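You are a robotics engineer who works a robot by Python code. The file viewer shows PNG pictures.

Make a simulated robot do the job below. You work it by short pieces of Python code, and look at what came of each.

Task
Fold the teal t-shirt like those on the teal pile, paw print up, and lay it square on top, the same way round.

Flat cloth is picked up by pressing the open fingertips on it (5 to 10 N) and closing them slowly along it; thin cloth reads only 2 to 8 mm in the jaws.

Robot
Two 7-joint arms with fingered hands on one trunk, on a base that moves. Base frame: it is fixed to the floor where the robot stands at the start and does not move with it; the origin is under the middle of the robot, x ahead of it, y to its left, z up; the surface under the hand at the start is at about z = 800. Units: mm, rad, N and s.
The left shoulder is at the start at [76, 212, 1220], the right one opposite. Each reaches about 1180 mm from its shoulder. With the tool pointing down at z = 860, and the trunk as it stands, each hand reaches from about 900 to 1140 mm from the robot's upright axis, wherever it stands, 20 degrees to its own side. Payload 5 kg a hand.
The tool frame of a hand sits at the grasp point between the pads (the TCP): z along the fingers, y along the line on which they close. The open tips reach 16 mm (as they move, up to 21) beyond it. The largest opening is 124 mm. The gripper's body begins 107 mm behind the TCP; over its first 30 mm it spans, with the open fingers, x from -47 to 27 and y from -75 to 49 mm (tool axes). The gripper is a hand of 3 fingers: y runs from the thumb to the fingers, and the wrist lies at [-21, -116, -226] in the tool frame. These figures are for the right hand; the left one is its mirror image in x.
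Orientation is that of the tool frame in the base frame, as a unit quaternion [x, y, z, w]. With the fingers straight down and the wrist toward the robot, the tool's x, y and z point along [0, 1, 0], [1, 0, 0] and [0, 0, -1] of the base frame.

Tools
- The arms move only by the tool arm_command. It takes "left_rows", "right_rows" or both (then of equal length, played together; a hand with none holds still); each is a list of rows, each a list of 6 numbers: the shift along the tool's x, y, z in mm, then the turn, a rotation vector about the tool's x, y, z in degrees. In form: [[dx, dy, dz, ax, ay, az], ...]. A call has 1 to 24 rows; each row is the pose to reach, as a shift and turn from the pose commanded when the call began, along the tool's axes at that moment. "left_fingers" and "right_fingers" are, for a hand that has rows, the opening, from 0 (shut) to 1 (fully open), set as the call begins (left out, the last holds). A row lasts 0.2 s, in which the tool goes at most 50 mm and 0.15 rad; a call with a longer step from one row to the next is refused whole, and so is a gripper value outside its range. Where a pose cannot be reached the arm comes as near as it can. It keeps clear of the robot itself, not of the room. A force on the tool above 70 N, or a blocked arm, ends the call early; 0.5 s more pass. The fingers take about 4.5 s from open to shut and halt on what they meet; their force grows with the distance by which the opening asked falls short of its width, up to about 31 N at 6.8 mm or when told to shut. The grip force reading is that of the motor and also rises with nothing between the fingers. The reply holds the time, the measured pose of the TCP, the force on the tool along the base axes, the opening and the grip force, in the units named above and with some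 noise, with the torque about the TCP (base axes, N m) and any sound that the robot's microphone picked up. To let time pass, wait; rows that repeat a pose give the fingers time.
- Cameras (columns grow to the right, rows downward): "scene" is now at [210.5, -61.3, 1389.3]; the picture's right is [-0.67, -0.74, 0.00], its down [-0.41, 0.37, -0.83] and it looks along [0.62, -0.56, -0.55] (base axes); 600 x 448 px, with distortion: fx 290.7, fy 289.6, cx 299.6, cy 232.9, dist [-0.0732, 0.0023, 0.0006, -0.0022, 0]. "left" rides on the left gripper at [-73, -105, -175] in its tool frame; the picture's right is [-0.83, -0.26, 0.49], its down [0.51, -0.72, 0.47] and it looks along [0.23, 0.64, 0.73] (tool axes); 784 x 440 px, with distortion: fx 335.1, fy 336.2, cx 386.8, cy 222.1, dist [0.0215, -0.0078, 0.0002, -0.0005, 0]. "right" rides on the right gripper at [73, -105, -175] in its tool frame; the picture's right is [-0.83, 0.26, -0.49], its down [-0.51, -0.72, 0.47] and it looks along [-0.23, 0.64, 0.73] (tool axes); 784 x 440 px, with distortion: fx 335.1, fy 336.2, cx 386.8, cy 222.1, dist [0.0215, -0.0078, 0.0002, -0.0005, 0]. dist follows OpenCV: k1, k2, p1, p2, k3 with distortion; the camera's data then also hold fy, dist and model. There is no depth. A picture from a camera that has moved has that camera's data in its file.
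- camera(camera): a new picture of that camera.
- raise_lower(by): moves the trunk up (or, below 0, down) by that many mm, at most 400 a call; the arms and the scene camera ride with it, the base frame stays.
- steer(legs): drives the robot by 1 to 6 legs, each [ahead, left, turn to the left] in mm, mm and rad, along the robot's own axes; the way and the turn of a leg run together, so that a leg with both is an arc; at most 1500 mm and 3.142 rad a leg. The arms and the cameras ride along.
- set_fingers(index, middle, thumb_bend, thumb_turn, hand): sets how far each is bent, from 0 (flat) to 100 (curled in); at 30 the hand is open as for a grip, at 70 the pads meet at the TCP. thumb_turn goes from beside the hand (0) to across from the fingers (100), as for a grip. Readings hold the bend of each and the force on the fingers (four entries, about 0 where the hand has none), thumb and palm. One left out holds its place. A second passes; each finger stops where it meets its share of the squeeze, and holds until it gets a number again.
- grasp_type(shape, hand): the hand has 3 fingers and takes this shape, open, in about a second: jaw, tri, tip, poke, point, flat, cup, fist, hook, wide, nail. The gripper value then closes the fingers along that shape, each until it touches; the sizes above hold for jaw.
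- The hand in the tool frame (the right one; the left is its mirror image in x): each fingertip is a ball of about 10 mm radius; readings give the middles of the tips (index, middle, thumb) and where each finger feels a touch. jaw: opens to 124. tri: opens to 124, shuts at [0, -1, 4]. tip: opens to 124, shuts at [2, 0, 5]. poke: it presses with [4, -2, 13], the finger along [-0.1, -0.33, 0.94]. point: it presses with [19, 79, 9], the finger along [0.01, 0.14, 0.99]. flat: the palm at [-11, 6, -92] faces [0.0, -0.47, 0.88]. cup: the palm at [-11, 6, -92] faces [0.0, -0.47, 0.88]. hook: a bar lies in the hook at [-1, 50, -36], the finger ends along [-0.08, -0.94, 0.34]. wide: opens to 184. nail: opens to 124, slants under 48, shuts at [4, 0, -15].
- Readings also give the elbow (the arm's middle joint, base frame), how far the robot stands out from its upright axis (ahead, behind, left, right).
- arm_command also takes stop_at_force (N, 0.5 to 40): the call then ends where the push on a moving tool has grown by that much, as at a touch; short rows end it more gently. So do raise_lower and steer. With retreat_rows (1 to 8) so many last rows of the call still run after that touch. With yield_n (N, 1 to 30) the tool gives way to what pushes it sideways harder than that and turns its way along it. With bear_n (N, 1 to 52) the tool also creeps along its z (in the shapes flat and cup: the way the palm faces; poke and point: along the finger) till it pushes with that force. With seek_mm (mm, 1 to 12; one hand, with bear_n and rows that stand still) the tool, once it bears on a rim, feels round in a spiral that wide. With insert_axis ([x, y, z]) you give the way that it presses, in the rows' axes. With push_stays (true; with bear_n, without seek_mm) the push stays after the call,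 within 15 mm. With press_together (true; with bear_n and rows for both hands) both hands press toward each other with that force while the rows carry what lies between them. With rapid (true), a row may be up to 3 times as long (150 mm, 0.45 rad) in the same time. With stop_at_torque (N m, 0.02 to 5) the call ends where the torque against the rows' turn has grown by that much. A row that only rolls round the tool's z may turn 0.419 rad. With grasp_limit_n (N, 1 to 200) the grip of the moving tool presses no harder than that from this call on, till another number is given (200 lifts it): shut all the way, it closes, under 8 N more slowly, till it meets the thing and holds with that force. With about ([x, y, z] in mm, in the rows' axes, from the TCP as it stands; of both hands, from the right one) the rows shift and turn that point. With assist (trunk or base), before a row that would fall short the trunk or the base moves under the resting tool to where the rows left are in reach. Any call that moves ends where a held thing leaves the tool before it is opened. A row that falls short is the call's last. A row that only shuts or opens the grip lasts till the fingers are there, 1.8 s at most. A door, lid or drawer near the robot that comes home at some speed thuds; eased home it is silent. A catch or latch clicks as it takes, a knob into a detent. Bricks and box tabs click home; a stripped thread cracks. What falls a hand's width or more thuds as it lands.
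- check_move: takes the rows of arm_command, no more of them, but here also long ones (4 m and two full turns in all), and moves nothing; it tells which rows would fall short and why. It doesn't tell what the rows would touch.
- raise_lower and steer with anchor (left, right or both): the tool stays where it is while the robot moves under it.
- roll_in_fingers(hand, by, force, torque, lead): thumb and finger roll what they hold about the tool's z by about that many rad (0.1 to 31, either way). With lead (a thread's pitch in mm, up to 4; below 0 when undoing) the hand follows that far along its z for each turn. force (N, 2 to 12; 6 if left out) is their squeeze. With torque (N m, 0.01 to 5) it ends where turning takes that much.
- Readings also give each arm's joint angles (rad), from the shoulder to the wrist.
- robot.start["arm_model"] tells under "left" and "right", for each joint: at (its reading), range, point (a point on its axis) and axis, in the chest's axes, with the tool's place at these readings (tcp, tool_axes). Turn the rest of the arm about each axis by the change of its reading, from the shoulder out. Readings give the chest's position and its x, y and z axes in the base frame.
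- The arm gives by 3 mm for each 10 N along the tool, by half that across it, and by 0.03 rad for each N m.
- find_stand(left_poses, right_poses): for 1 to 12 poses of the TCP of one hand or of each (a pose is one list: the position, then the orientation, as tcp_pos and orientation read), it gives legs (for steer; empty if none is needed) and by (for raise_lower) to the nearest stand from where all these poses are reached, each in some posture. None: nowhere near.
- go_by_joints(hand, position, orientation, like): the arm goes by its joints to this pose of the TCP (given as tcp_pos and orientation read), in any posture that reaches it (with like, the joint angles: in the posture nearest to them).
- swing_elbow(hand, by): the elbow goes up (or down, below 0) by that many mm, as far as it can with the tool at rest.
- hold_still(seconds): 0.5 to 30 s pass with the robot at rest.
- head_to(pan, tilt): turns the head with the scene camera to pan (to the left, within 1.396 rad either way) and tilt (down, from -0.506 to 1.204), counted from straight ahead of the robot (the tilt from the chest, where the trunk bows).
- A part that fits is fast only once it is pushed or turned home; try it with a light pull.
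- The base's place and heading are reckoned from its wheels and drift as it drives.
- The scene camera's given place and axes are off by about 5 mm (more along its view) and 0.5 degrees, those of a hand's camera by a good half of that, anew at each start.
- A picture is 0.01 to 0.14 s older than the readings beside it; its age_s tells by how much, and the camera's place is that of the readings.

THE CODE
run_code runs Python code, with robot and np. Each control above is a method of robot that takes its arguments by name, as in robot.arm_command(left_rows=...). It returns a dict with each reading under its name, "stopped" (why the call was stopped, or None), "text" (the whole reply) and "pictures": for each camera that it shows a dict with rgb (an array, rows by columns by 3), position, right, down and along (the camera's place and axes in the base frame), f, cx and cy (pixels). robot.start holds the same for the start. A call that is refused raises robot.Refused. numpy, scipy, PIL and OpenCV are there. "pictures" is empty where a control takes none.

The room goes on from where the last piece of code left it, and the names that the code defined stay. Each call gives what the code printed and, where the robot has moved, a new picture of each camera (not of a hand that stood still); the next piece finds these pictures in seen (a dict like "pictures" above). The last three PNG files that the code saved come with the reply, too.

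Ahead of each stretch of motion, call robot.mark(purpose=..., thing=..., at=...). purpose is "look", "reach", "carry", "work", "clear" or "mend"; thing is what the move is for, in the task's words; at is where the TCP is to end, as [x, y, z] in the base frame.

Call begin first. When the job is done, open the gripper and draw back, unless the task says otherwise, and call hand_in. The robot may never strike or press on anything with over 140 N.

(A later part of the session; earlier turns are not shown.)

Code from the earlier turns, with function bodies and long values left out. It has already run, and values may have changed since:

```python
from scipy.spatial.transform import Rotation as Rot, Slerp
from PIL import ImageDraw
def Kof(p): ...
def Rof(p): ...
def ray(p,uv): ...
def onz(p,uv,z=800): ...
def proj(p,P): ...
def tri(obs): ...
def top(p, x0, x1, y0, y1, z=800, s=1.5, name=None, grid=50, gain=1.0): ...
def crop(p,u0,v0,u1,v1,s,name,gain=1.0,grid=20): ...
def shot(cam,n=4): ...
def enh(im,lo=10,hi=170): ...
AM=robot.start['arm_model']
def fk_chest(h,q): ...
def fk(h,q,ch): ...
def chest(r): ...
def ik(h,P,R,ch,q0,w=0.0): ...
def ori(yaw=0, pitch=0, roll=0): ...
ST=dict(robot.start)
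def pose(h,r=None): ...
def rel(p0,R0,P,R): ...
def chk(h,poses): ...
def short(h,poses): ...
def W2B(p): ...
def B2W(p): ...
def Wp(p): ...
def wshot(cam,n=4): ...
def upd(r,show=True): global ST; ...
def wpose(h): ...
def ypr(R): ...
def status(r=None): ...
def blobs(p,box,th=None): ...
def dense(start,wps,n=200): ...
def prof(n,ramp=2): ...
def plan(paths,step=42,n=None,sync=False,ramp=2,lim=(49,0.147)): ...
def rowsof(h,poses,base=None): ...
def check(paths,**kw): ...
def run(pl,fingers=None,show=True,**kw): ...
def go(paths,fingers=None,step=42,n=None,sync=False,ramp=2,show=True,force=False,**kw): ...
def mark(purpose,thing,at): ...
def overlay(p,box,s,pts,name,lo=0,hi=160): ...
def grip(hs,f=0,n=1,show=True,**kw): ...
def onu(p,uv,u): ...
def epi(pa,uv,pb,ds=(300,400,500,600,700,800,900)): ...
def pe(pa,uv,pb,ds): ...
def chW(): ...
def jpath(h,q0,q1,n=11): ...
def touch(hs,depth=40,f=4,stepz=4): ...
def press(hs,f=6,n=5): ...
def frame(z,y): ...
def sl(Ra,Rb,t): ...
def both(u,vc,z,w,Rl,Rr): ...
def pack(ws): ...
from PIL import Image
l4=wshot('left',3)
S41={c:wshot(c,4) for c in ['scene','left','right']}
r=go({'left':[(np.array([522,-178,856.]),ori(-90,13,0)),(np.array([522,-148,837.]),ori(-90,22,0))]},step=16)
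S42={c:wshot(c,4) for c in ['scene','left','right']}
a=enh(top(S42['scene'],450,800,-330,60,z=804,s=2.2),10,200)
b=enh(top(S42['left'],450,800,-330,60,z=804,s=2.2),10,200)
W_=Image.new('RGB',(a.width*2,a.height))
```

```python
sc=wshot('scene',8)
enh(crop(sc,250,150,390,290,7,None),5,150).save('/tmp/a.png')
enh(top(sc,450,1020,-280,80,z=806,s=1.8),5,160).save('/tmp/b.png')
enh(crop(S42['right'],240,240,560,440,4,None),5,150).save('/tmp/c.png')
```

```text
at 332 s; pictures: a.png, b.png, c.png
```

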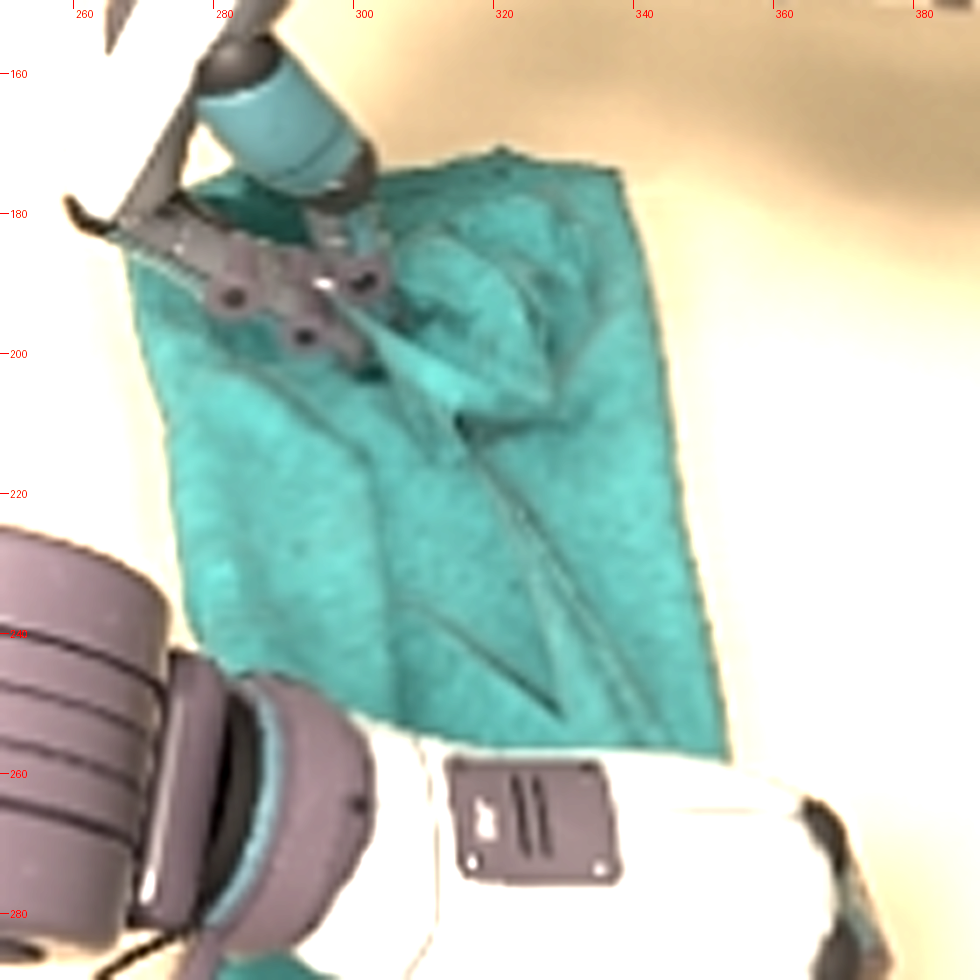

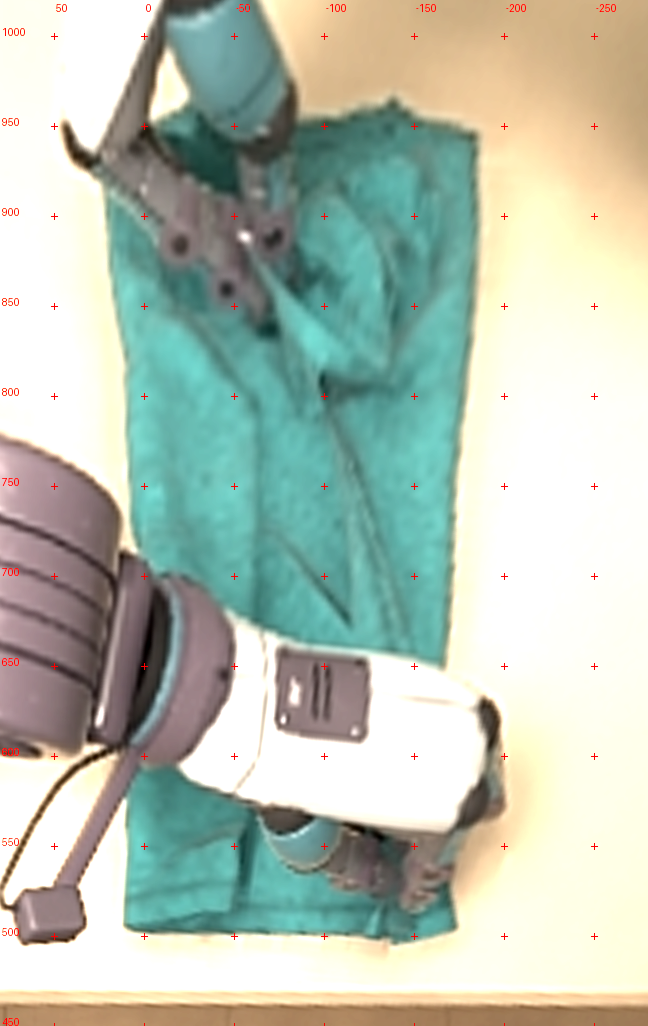

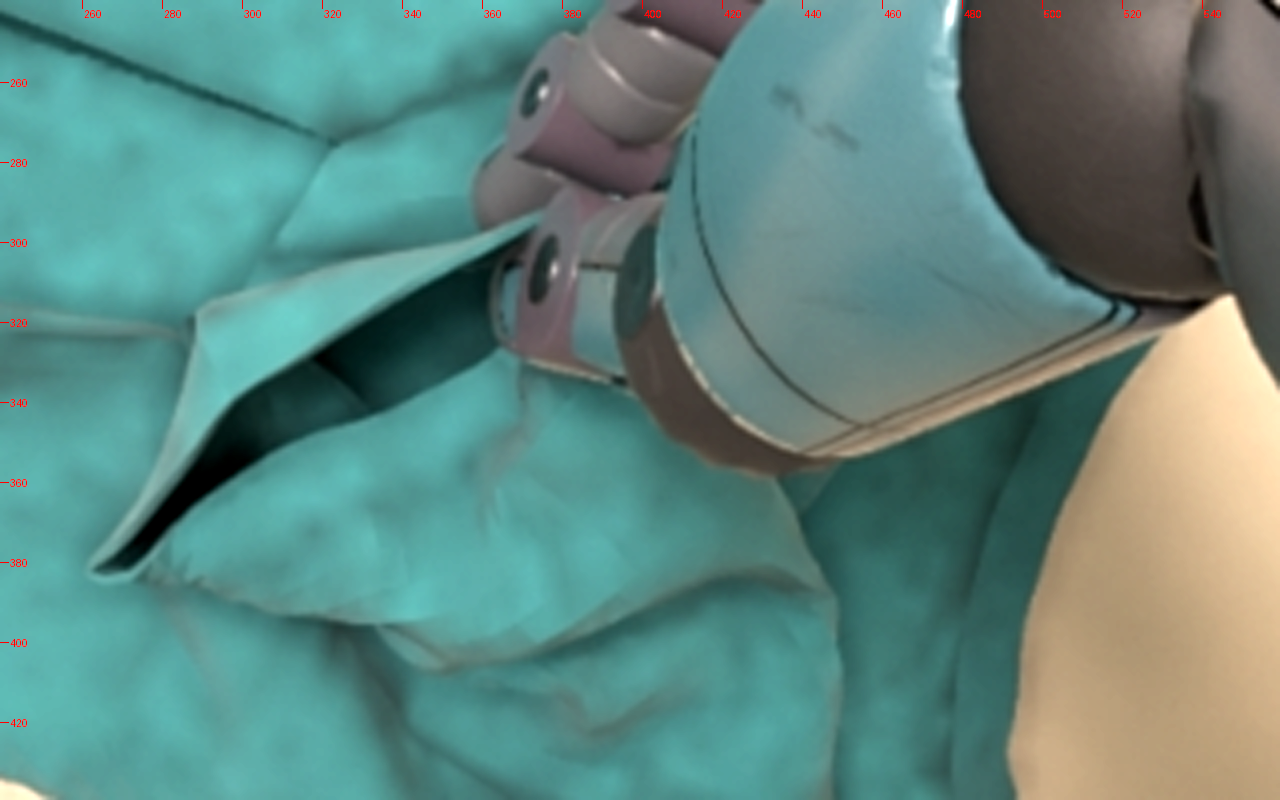

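```python
ks=[k for k in globals() if k[0]=='S' and k[1:].isdigit()]
ks=sorted(ks,key=lambda k:int(k[1:])); print([(k,list(globals()[k].keys())) for k in ks[-14:]])
ims=[]
for k in ks[-13:-3]:
    d=globals()[k]
    if 'scene' in d:
        im=enh(top(d['scene'],650,1020,-420,60,z=806,s=1.1),5,170); ImageDraw.Draw(im).text((200,380),k,fill=(255,0,0)); ims.append(im)
w,h=ims[0].size
W_=Image.new('RGB',(w*3,h*((len(ims)+2)//3)))
for i,im in enumerate(ims): W_.paste(im,((i%3)*w,(i//3)*h))
W_.save('/tmp/a.png')
ims=[]
for k in ks[-13:-3]:
    d=globals()[k]
    if 'right' in d:
        im=enh(Image.fromarray(d['right']['rgb']),5,170); ImageDraw.Draw(im).text((200,20),k,fill=(255,0,0)); ims.append(im)
w,h=ims[0].size
W_=Image.new('RGB',(w*2,h*((len(ims)+1)//2)))
for i,im in enumerate(ims): W_.paste(im,((i%2)*w,(i//2)*h))
W_.save('/tmp/b.png')
```

```text
[('S29', ['scene', 'left', 'right']), ('S30', ['scene', 'left', 'right']), ('S31', ['scene', 'left', 'right']), ('S32', ['scene', 'right']), ('S33', ['scene', 'right']), ('S34', ['scene', 'right']), ('S35', ['scene', 'left', 'right']), ('S36', ['scene', 'left', 'right']), ('S37', ['scene', 'left', 'right']), ('S38', ['scene', 'left', 'right']), ('S39', ['scene', 'left', 'right']), ('S40', ['scene', 'left']), ('S41', ['scene', 'left', 'right']), ('S42', ['scene', 'left', 'right'])]
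at 332 s; pictures: a.png
```

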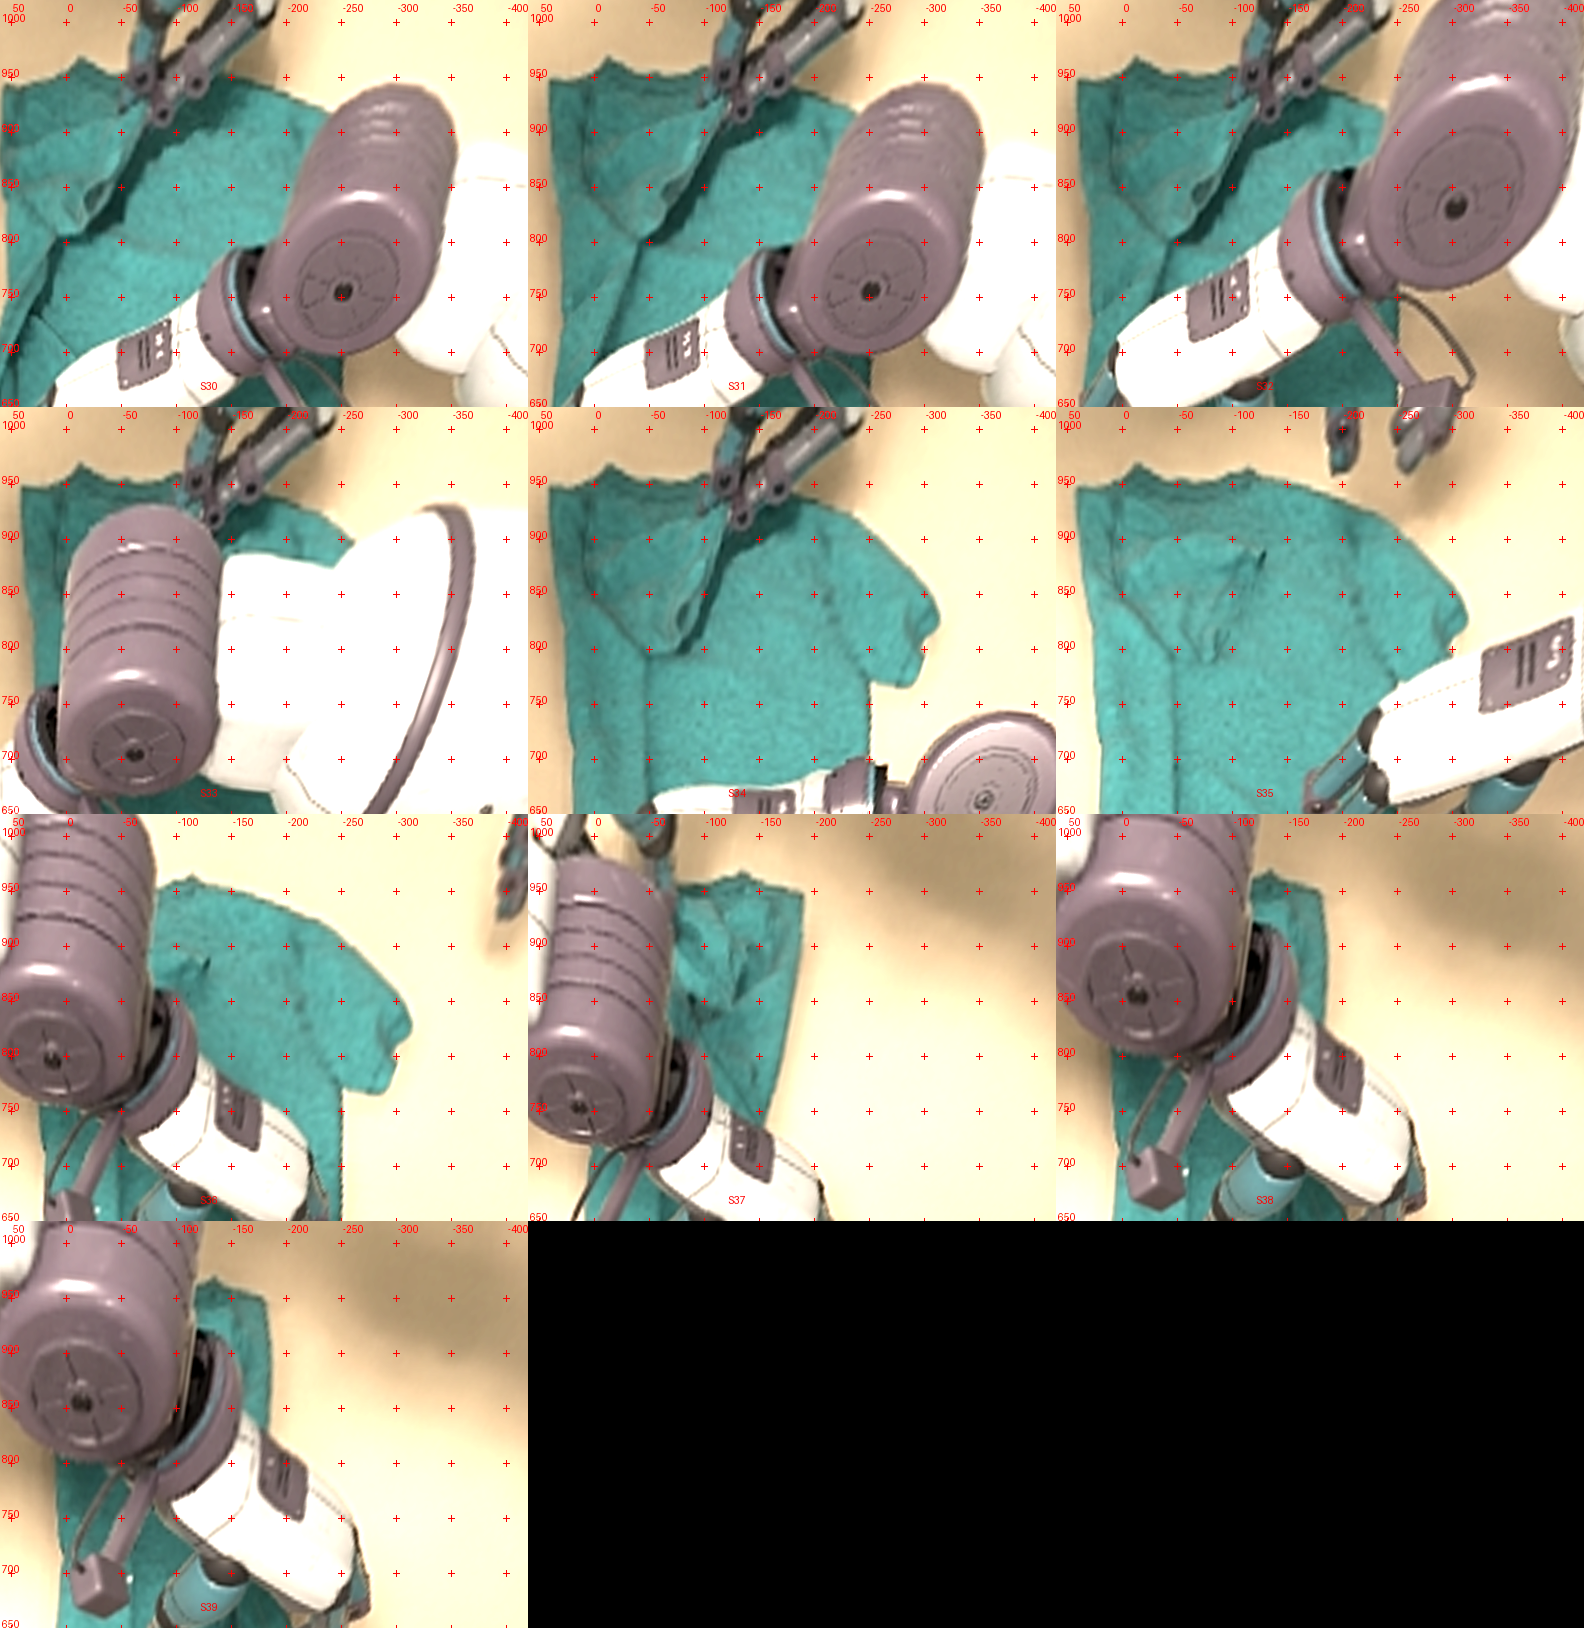

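```python
mark('work','right side of the teal t-shirt (lay down)',[522,-158,833])
r=go({'left':[(np.array([522,-158,833.]),ori(-90,22,0))],'right':[(np.array([826,-55,838.]),ori(82,-33,0))]},step=8,ramp=1)
mark('clear','teal t-shirt',[524,-112,833])
pl=plan({'left':[(np.array([522,-146,833.]),ori(-90,20,0))],'right':[(np.array([826,-48,839.]),ori(82,-32,0))]},n=6,ramp=1)
r=run(pl,fingers={'left':0.26,'right':0.26})
S43={c:wshot(c,3) for c in ['scene','left','right']}
enh(crop(S43['left'],200,200,560,440,4,None),10,200).save('/tmp/b.png')
enh(crop(S43['right'],240,240,560,440,4,None),5,150).save('/tmp/c.png')
```

```text
4 rows: every row is in reach
left [ 521.9 -157.   833.4] ypr [-89.9  22.2  -0.1] F [0.5 0.8 0.7] w 0.0 gf 30.5 ff [0.0, 0.0, 0.0, 0.0, 0.1, 0.1] elb [ 561.8  455.5 1136.9]
right [825.5 -55.2 838.1] ypr [ 82.  -33.    0.4] F [-1.4  0.4  1.1] w 0.0 gf 31.2 ff [0.0, 0.0, 0.0, 0.0, 0.0, 0.0] elb [ 588.9 -387.6 1129.8]
t 334.6
left [ 522.7 -147.   832.5] ypr [-90.5  19.8   0.3] F [ 0.6  0.6 -0.1] w 33.5 gf 0.1 ff [0.0, 0.0, 0.1, 0.0, 0.0, 0.1] elb [ 566.   454.  1155.9]
right [826.3 -47.4 838.7] ypr [ 82.2 -32.   -0.2] F [-0.9  0.5  0.9] w 33.5 gf 0.1 ff [0.0, 0.0, 0.0, 0.0, 0.0, 0.1] elb [ 589.8 -386.4 1128.1]
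t 336.6
at 337 s; pictures: scene, right, left, b.png, c.png
```

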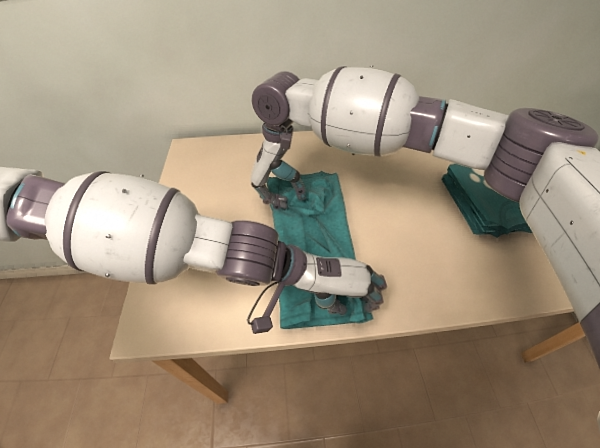

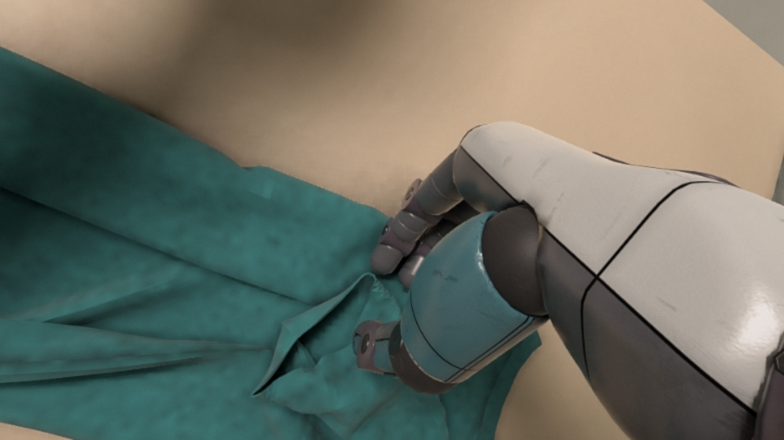

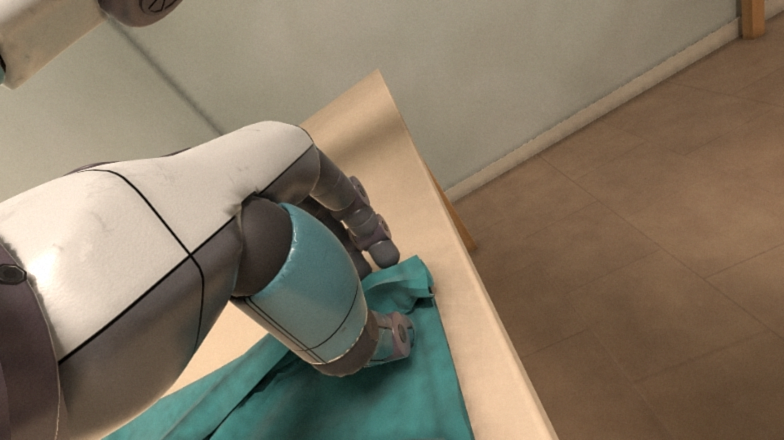

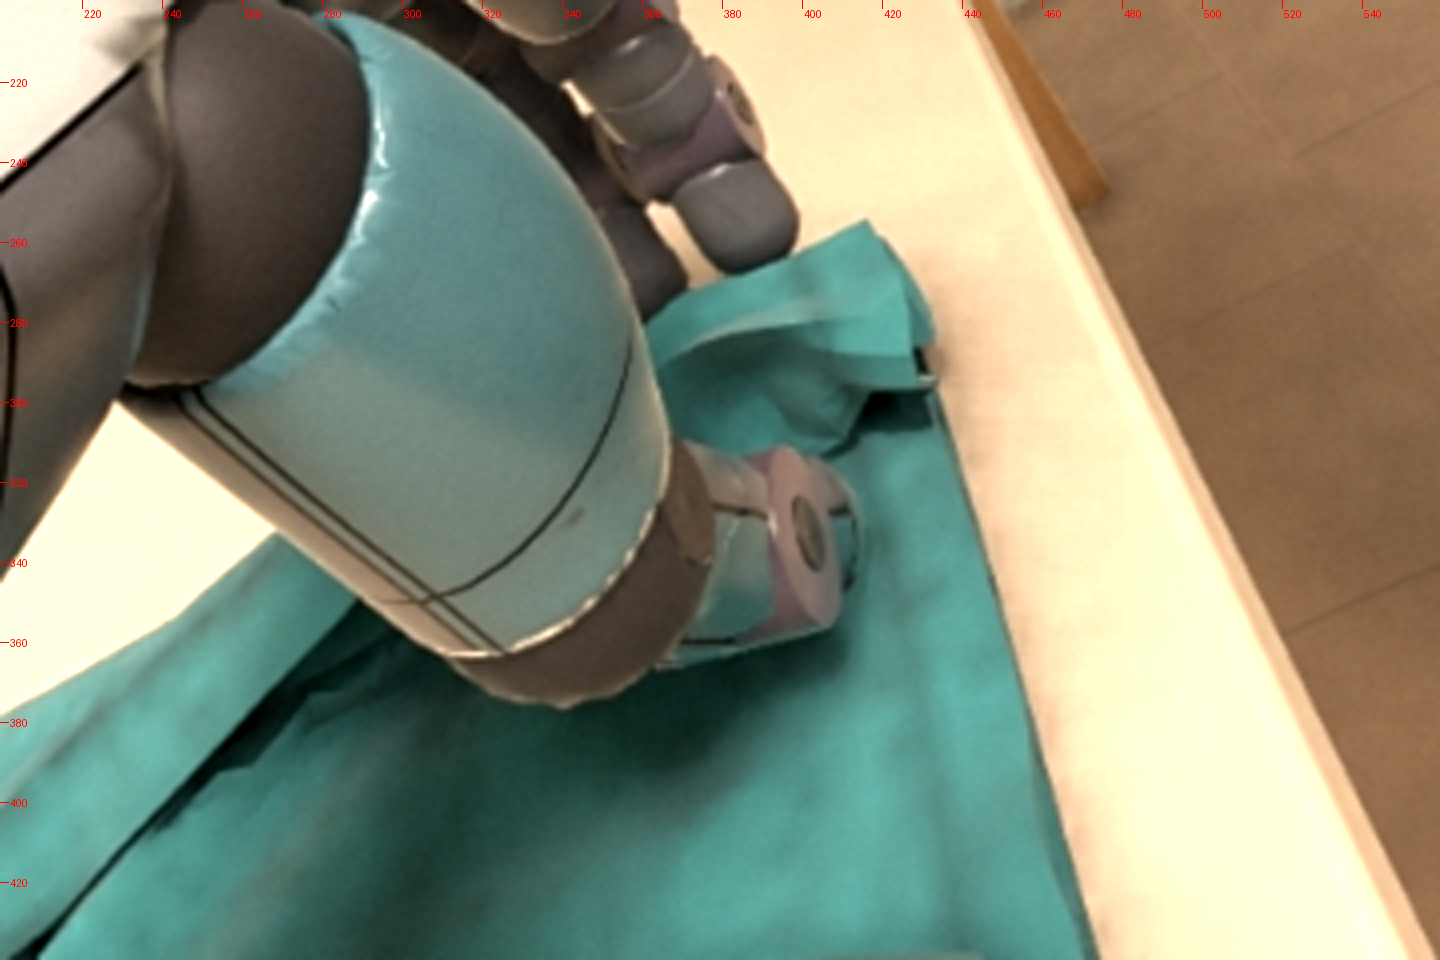

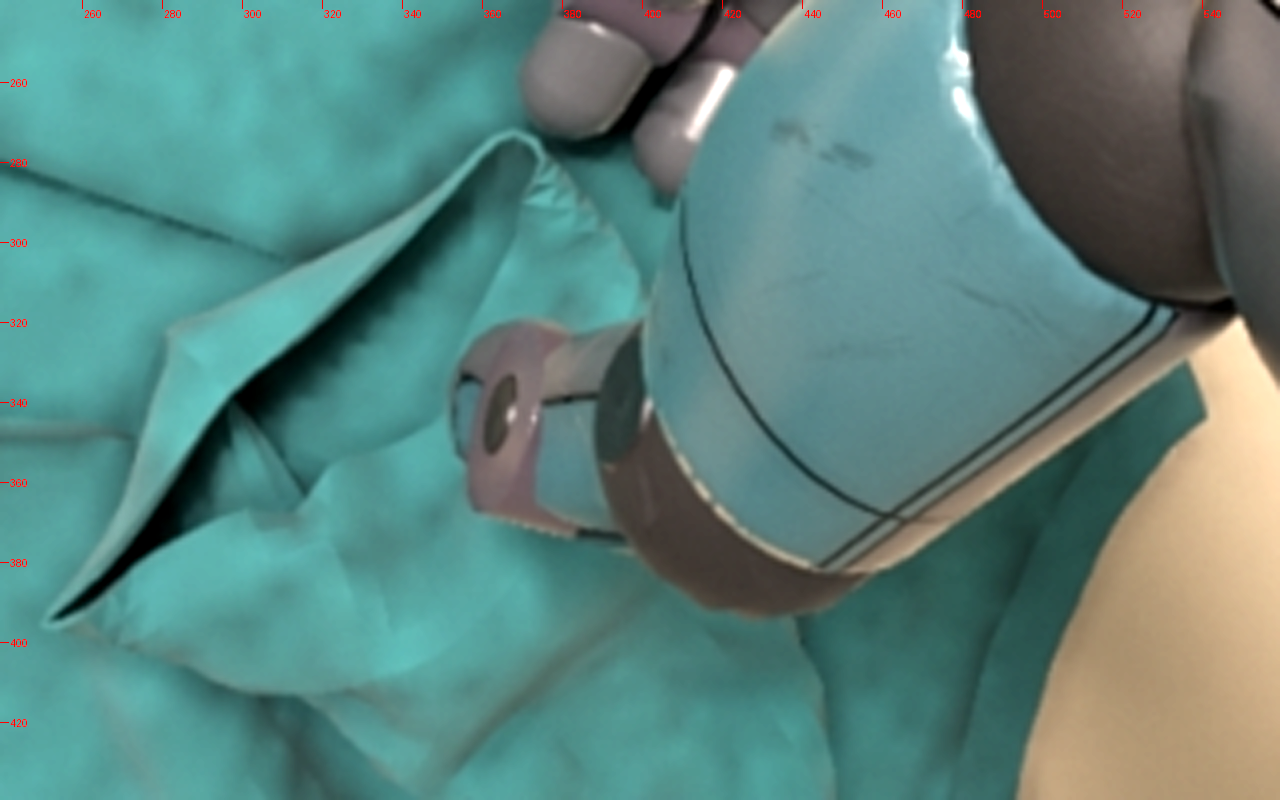

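```python
sc=wshot('scene',8); lf=S43['left']
enh(crop(sc,300,240,400,340,10,None,grid=10),5,170).save('/tmp/a.png')
p,R=wpose('left')
tips=np.array(ST['left_fingertips']) if 'left_fingertips' in ST else None
print(tips, list(ST.keys())[:40])
for uv in [(416,255),(385,267),(361,281),(428,286),(403,274),(365,290),(410,312),(428,296),(432,280)]:
    print(uv,[tuple(onz(lf,uv,z)[:2].round()) for z in (805,815,825,835)])
enh(top(S43['right'],560,1000,-300,60,z=810,s=2.0),5,150).save('/tmp/c.png')
```

```text
[[ -7.3  26.5   4.5]
 [ 15.1  26.2   5.5]
 [  0.5 -26.1   3. ]] ['stopped', 'text', 't', 'left_tcp_pos', 'left_orientation', 'left_ft_force', 'left_ft_torque', 'left_grip_width', 'left_grasp_force', 'left_shape', 'left_bend', 'left_finger forces', 'left_fingertips', 'left_joint angles', 'left_elbow', 'right_tcp_pos', 'right_orientation', 'right_ft_force', 'right_ft_torque', 'right_grip_width', 'right_grasp_force', 'right_shape', 'right_bend', 'right_finger forces', 'right_fingertips', 'right_joint angles', 'right_elbow', 'trunk travel left (down, up)', 'robot x, y, heading', 'stands out', 'chest position', 'chest axes', 'head pan, tilt', 'pictures', 'arm_model', "left joints allow a turn about the tool's z of", "right joints allow a turn about the tool's z of", 'left_mean force', 'right_mean force', 'stopped in row 6 (right hand)']
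(416, 255) [(np.float64(504.0), np.float64(-199.0)), (np.float64(501.0), np.float64(-186.0)), (np.float64(497.0), np.float64(-172.0)), (np.float64(494.0), np.float64(-159.0))]
(385, 267) [(np.float64(533.0), np.float64(-207.0)), (np.float64(528.0), np.float64(-193.0)), (np.float64(523.0), np.float64(-179.0)), (np.float64(517.0), np.float64(-165.0))]
(361, 281) [(np.float64(558.0), np.float64(-207.0)), (np.float64(551.0), np.float64(-193.0)), (np.float64(544.0), np.float64(-179.0)), (np.float64(537.0), np.float64(-165.0))]
(428, 286) [(np.float64(502.0), np.float64(-162.0)), (np.float64(498.0), np.float64(-151.0)), (np.float64(495.0), np.float64(-139.0)), (np.float64(492.0), np.float64(-128.0))]
(403, 274) [(np.float64(519.0), np.float64(-187.0)), (np.float64(514.0), np.float64(-174.0)), (np.float64(510.0), np.float64(-161.0)), (np.float64(505.0), np.float64(-149.0))]
(365, 290) [(np.float64(554.0), np.float64(-193.0)), (np.float64(548.0), np.float64(-180.0)), (np.float64(541.0), np.float64(-167.0)), (np.float64(534.0), np.float64(-154.0))]
(410, 312) [(np.float64(519.0), np.float64(-148.0)), (np.float64(514.0), np.float64(-138.0)), (np.float64(510.0), np.float64(-128.0)), (np.float64(506.0), np.float64(-117.0))]
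(428, 296) [(np.float64(504.0), np.float64(-153.0)), (np.float64(500.0), np.float64(-143.0)), (np.float64(497.0), np.float64(-132.0)), (np.float64(493.0), np.float64(-121.0))]
(432, 280) [(np.float64(498.0), np.float64(-165.0)), (np.float64(495.0), np.float64(-154.0)), (np.float64(492.0), np.float64(-142.0)), (np.float64(488.0), np.float64(-131.0))]
at 337 s; pictures: a.png, c.png
```

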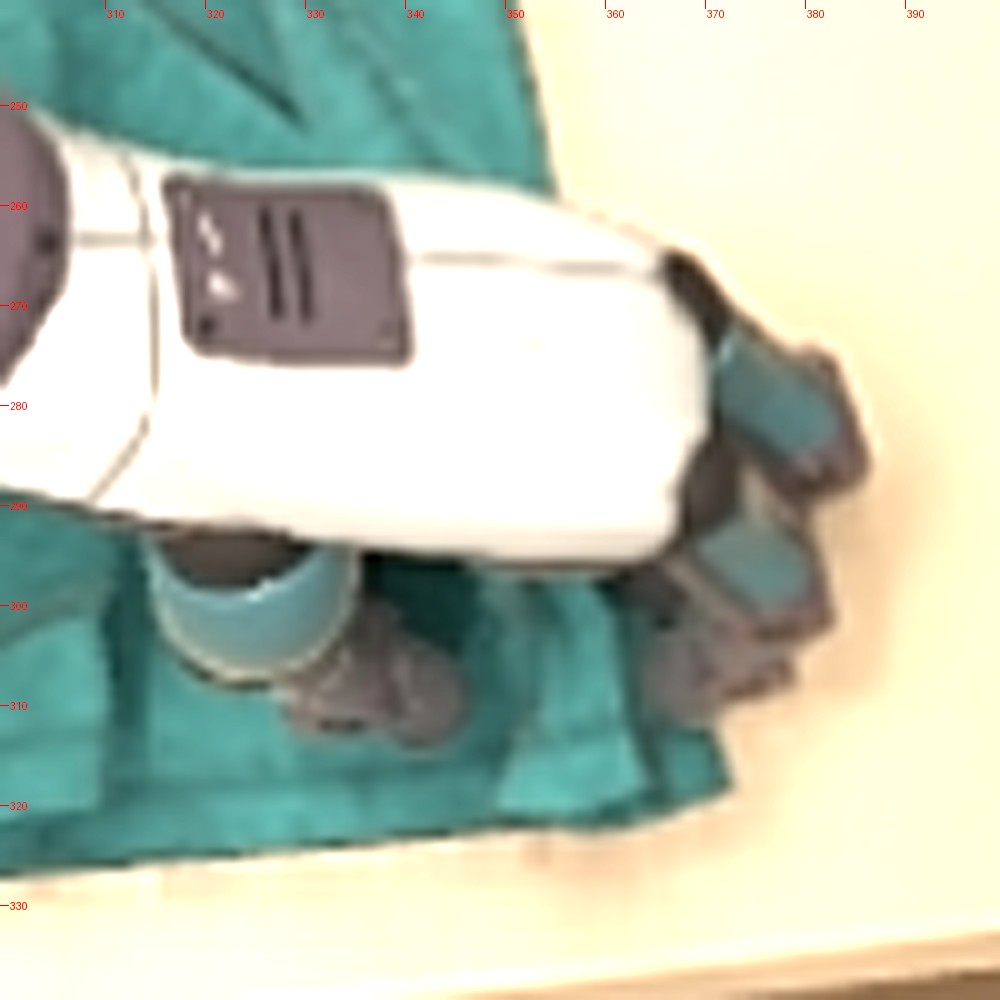

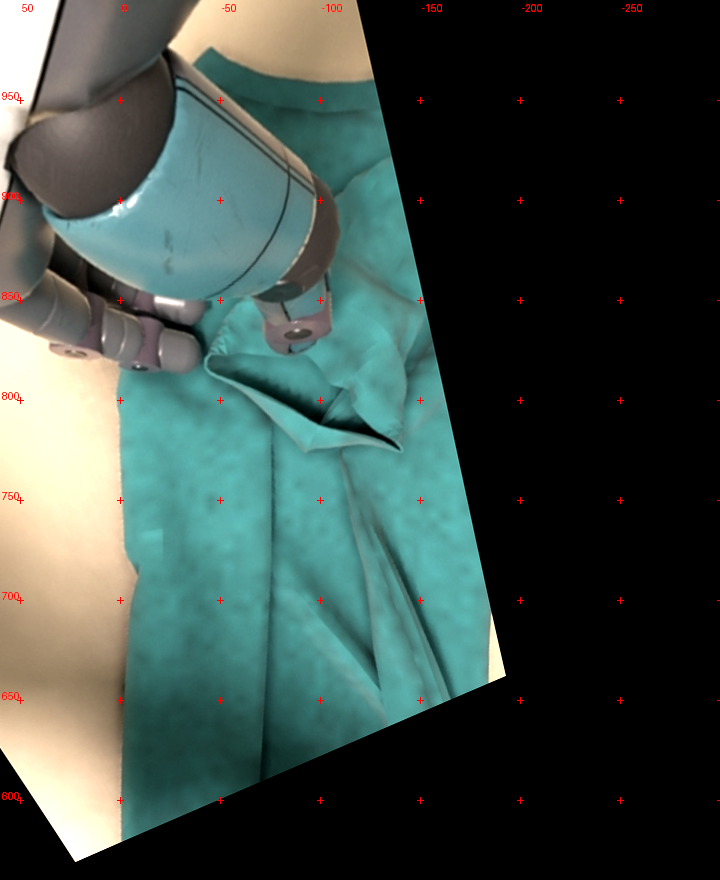

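```python
def tipat(P,R,t=(4,26.3,5)): return (np.array(P,float)-R@np.array(t),R)
p,R=wpose('left'); print('fingers now',p+R@np.array([4,26.3,5]))
mark('work','right side of the teal t-shirt (smooth the flap in)',[526,-70,836])
Lp=[tipat([524,-168,831],ori(-90,4,0)),tipat([524,-140,828],ori(-90,-8,0)),tipat([523,-98,825],ori(-90,-12,0))]
Rp=[(np.array([828,-40,862.]),ori(80,-27,0)),(np.array([845,-70,915.]),ori(66,-14,0))]
r=go({'left':Lp,'right':Rp},step=14)
S44={c:wshot(c,4) for c in ['scene','left','right']}
enh(crop(S44['left'],200,160,560,440,4,None),10,200).save('/tmp/b.png')
enh(top(S44['scene'],450,1020,-280,80,z=806,s=1.8),5,170).save('/tmp/a.png')
enh(top(S44['right'],560,1000,-300,60,z=810,s=2.0),5,150).save('/tmp/c.png')
```

```text
fingers now [ 526.4 -173.4  836.7]
17 rows: every row is in reach
left [518.6 -73.1 835.9] ypr [-89.9 -11.8  -0.2] F [ 0.4  0.3 -0.1] w 33.5 gf 0.1 ff [0.1, 0.0, 0.0, 0.0, 0.1, 0.0] elb [ 600.4  365.1 1315. ]
right [844.5 -70.2 913.7] ypr [ 65.9 -13.8  -0.2] F [-0.2  0.5  1.1] w 33.5 gf 0.1 ff [0.0, 0.1, 0.0, 0.0, 0.1, 0.0] elb [ 550.5 -466.8 1134.1]
t 341.3
at 341 s; pictures: scene, right, left, b.png, a.png, c.png
```

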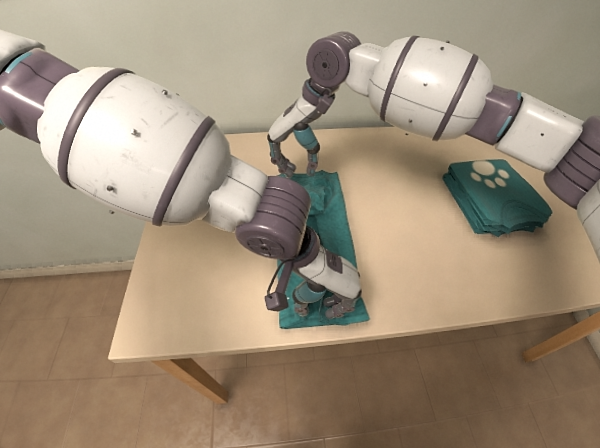

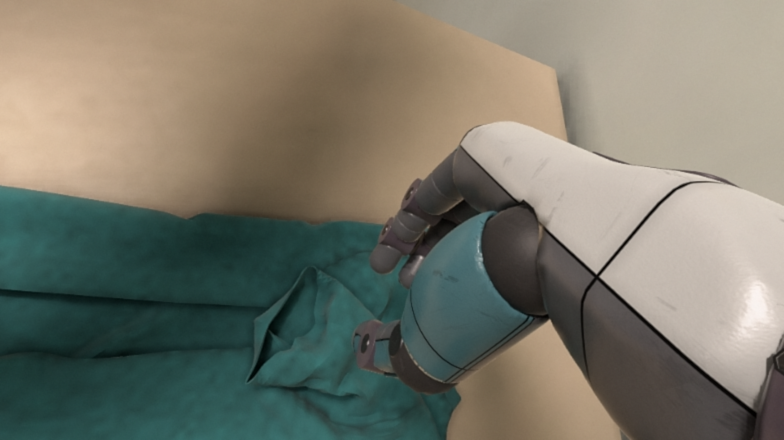

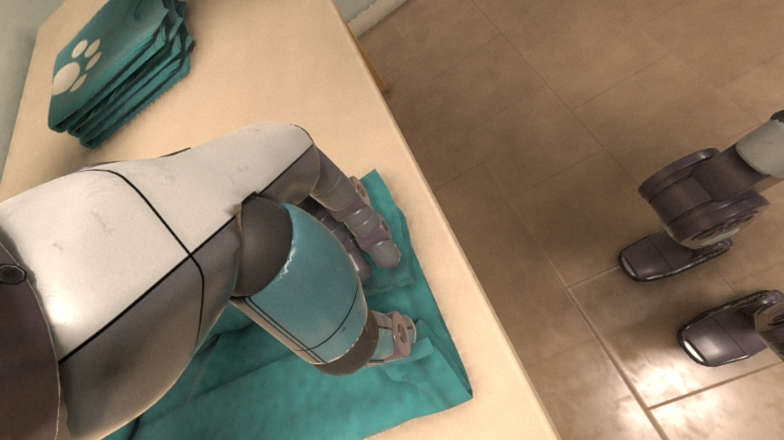

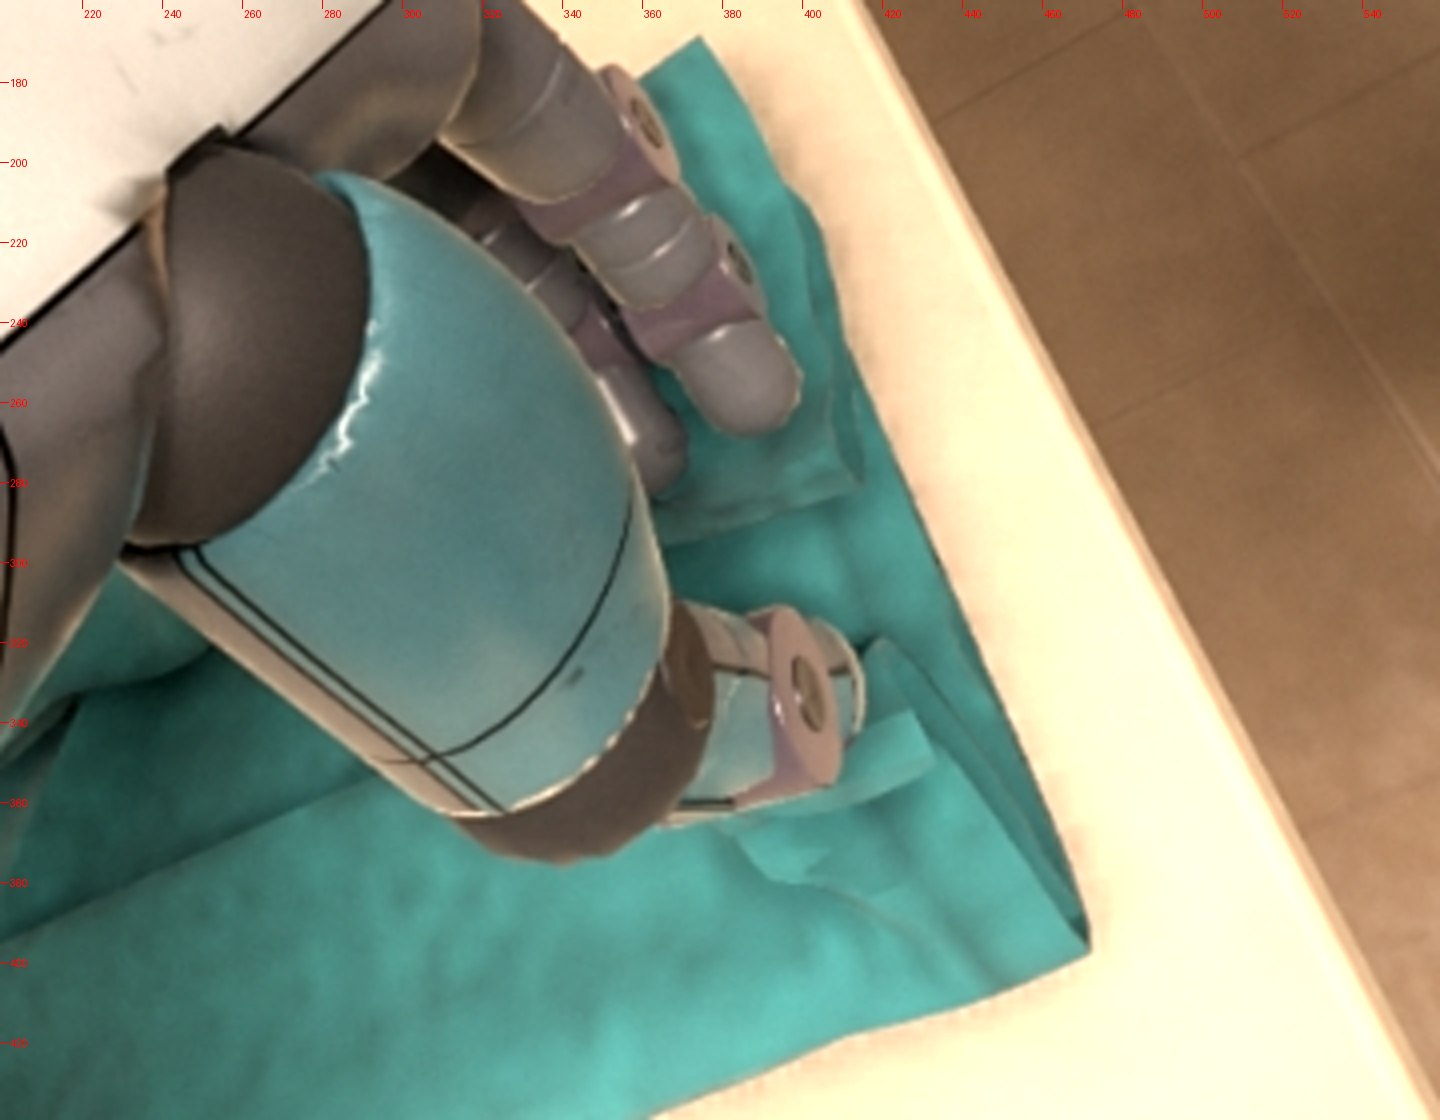

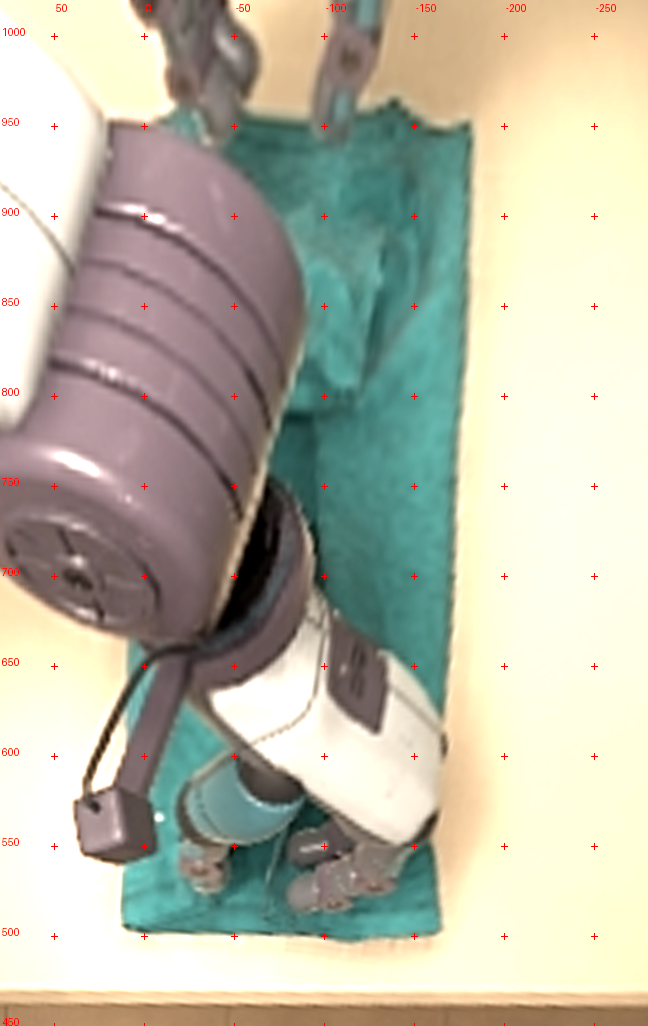

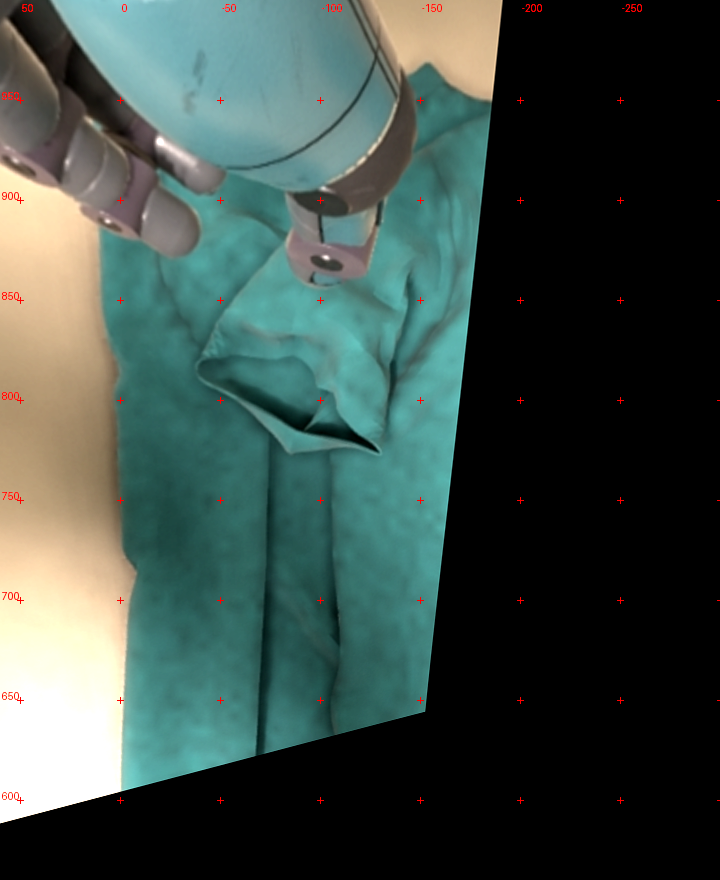

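```python
def track(h,wps,ch=None,q=None,start=None,n=6,pr=True):
    ch=ch or chW(); q=np.array(ST[h+'_joint angles']) if q is None else q
    lo,hi=np.array(AM[h]['range']).T
    cur=start or wpose(h)
    for P,R in wps:
        S=Slerp([0,1],Rot.from_matrix([cur[1],R]))
        for t in np.linspace(0,1,n+1)[1:]:
            q,e=ik(h,cur[0]+(np.array(P)-cur[0])*t,S(t).as_matrix(),ch,q,w=2.0)
        cur=(np.array(P,float),R)
        pts=fk(h,q,ch)[2]
        if pr: print(h,np.round(P),np.round(ypr(R)),'err %.1f'%e,'margin',np.round(np.minimum(q-lo,hi-q),2),'elb',pts[3].round())
    return q
def sym(u,z,yw,pt,vc=-92,w=152,rl=0): return both(u,vc,z,w,ori(-yw,pt,-rl),ori(yw,pt,rl))
ws=[sym(860,900,35,0),sym(912,822,20,0),sym(985,880,20,-20),sym(900,960,20,-10),sym(760,950,20,10),sym(630,845,20,25),sym(700,900,20,10),sym(810,825,20,-10),sym(700,1130,20,0)]
P_=pack(ws)
for h in P_: track(h,P_[h])
print(np.array(AM['left']['range']))
check(pack(ws[:2]),step=60)
```

```text
left [860. -16. 900.] [-35.  -0.   0.] err 0.0 margin [0.7 0.9 0.5 0.8 1.7 1.4 2.1] elb [ 579.  425. 1297.]
left [912. -16. 822.] [-20.  -0.   0.] err 0.0 margin [0.8 0.8 0.5 0.9 1.9 1.3 1.8] elb [ 603.  385. 1239.]
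left [985. -16. 880.] [-20. -20.  -0.] err 0.0 margin [0.8 0.6 0.7 1.  1.2 0.9 2.5] elb [ 629.  289. 1232.]
left [900. -16. 960.] [-20. -10.   0.] err 0.0 margin [0.7 0.8 0.6 1.  1.4 1.  2.1] elb [ 594.  385. 1308.]
left [760. -16. 950.] [-20.  10.   0.] err 0.0 margin [0.7 1.1 0.6 0.3 2.2 0.9 1.5] elb [ 553.  475. 1280.]
left [630. -16. 845.] [-20.  25.   0.] err 0.0 margin [1.  1.1 0.5 0.1 2.8 0.6 1.2] elb [ 548.  481. 1142.]
left [700. -16. 900.] [-20.  10.   0.] err 0.0 margin [0.8 1.1 0.6 0.2 2.3 0.8 1.4] elb [ 556.  478. 1238.]
left [810. -16. 825.] [-20. -10.   0.] err 0.0 margin [0.8 0.9 0.6 0.7 1.8 1.1 1.9] elb [ 593.  410. 1234.]
left [ 700.  -16. 1130.] [-20.  -0.   0.] err 0.0 margin [0.4 1.1 0.8 0.3 1.5 0.8 1.7] elb [ 515.  477. 1394.]
right [ 860. -168.  900.] [35. -0.  0.] err 0.0 margin [1.2 1.3 1.3 0.7 1.7 1.  2.7] elb [ 462. -563. 1115.]
right [ 912. -168.  822.] [20. -0.  0.] err 0.0 margin [1.3 1.2 1.2 0.9 1.9 1.  2.4] elb [ 485. -527. 1076.]
right [ 985. -168.  880.] [ 20. -20.   0.] err 0.0 margin [1.1 0.9 1.2 1.1 1.6 0.7 2.8] elb [ 577. -417. 1126.]
right [ 900. -168.  960.] [ 20. -10.   0.] err 0.0 margin [1.1 1.2 1.3 0.9 1.7 0.7 2.5] elb [ 517. -515. 1144.]
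right [ 760. -168.  950.] [20. 10.  0.] err 0.0 margin [1.3 1.5 1.3 0.3 2.1 0.9 2.1] elb [ 390. -616. 1122.]
right [ 630. -168.  845.] [20. 25.  0.] err 0.0 margin [1.8 1.3 1.3 0.  2.8 1.1 1.6] elb [ 274. -655. 1084.]
right [ 700. -168.  900.] [20. 10.  0.] err 0.0 margin [1.4 1.4 1.3 0.2 2.2 1.  2. ] elb [ 355. -631. 1107.]
right [ 810. -168.  825.] [ 20. -10.   0.] err 0.0 margin [1.3 1.3 1.2 0.7 1.9 0.8 2.3] elb [ 462. -553. 1084.]
right [ 700. -168. 1130.] [20. -0.  0.] err 0.0 margin [1.  1.4 1.5 0.3 1.6 0.5 2.2] elb [ 424. -605. 1203.]
[[-1.2  3. ]
 [-0.4  2.6]
 [-2.6  2.6]
 [ 0.   2.5]
 [-2.9  2.9]
 [-2.   2. ]
 [-3.   3. ]]
14 rows: every row is in reach
at 341 s; pictures: scene
```

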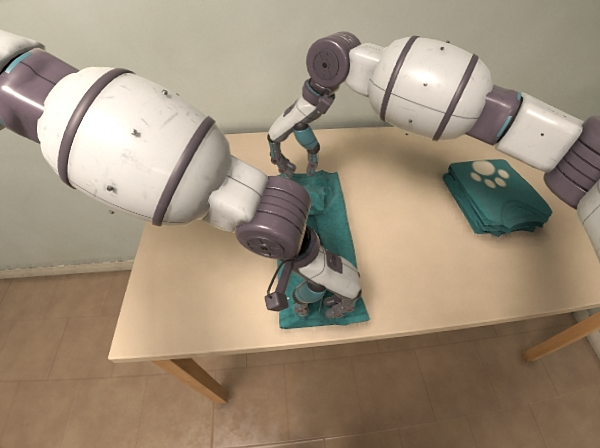

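```python
mark('work','right side of the teal t-shirt (ease the fold out to the width of the pile)',[519,-104,833])
Lp=[tipat([523,-101,822.5],ori(-90,-12,0)),tipat([523,-130,822.5],ori(-90,-12,0))]
Rp=[(np.array([862,-110,912.]),ori(52,-8,0))]
r=go({'left':Lp,'right':Rp},step=16,n=7)
S45={c:wshot(c,4) for c in ['scene','left','right']}
enh(crop(S45['left'],200,160,560,440,4,None),10,200).save('/tmp/b.png')
enh(top(S45['scene'],450,1020,-280,80,z=806,s=1.8),5,170).save('/tmp/a.png')
enh(top(S45['right'],560,1000,-300,60,z=810,s=2.0),5,150).save('/tmp/c.png')
```

```text
7 rows: every row is in reach
left [ 519.3 -105.1  832.5] ypr [-89.7 -12.3   0.3] F [ 0.6  0.3 -0.1] w 33.5 gf 0.1 ff [0.0, 0.0, 0.0, 0.1, 0.1, 0.0] elb [ 611.9  332.5 1306. ]
right [ 861.5 -109.4  912.7] ypr [52.  -8.1  0.1] F [-0.2  0.6  0.5] w 33.5 gf 0.0 ff [0.1, 0.0, 0.1, 0.0, 0.1, 0.0] elb [ 520.4 -505.1 1124.9]
t 343.4
at 343 s; pictures: scene, right, left, b.png, a.png, c.png
```

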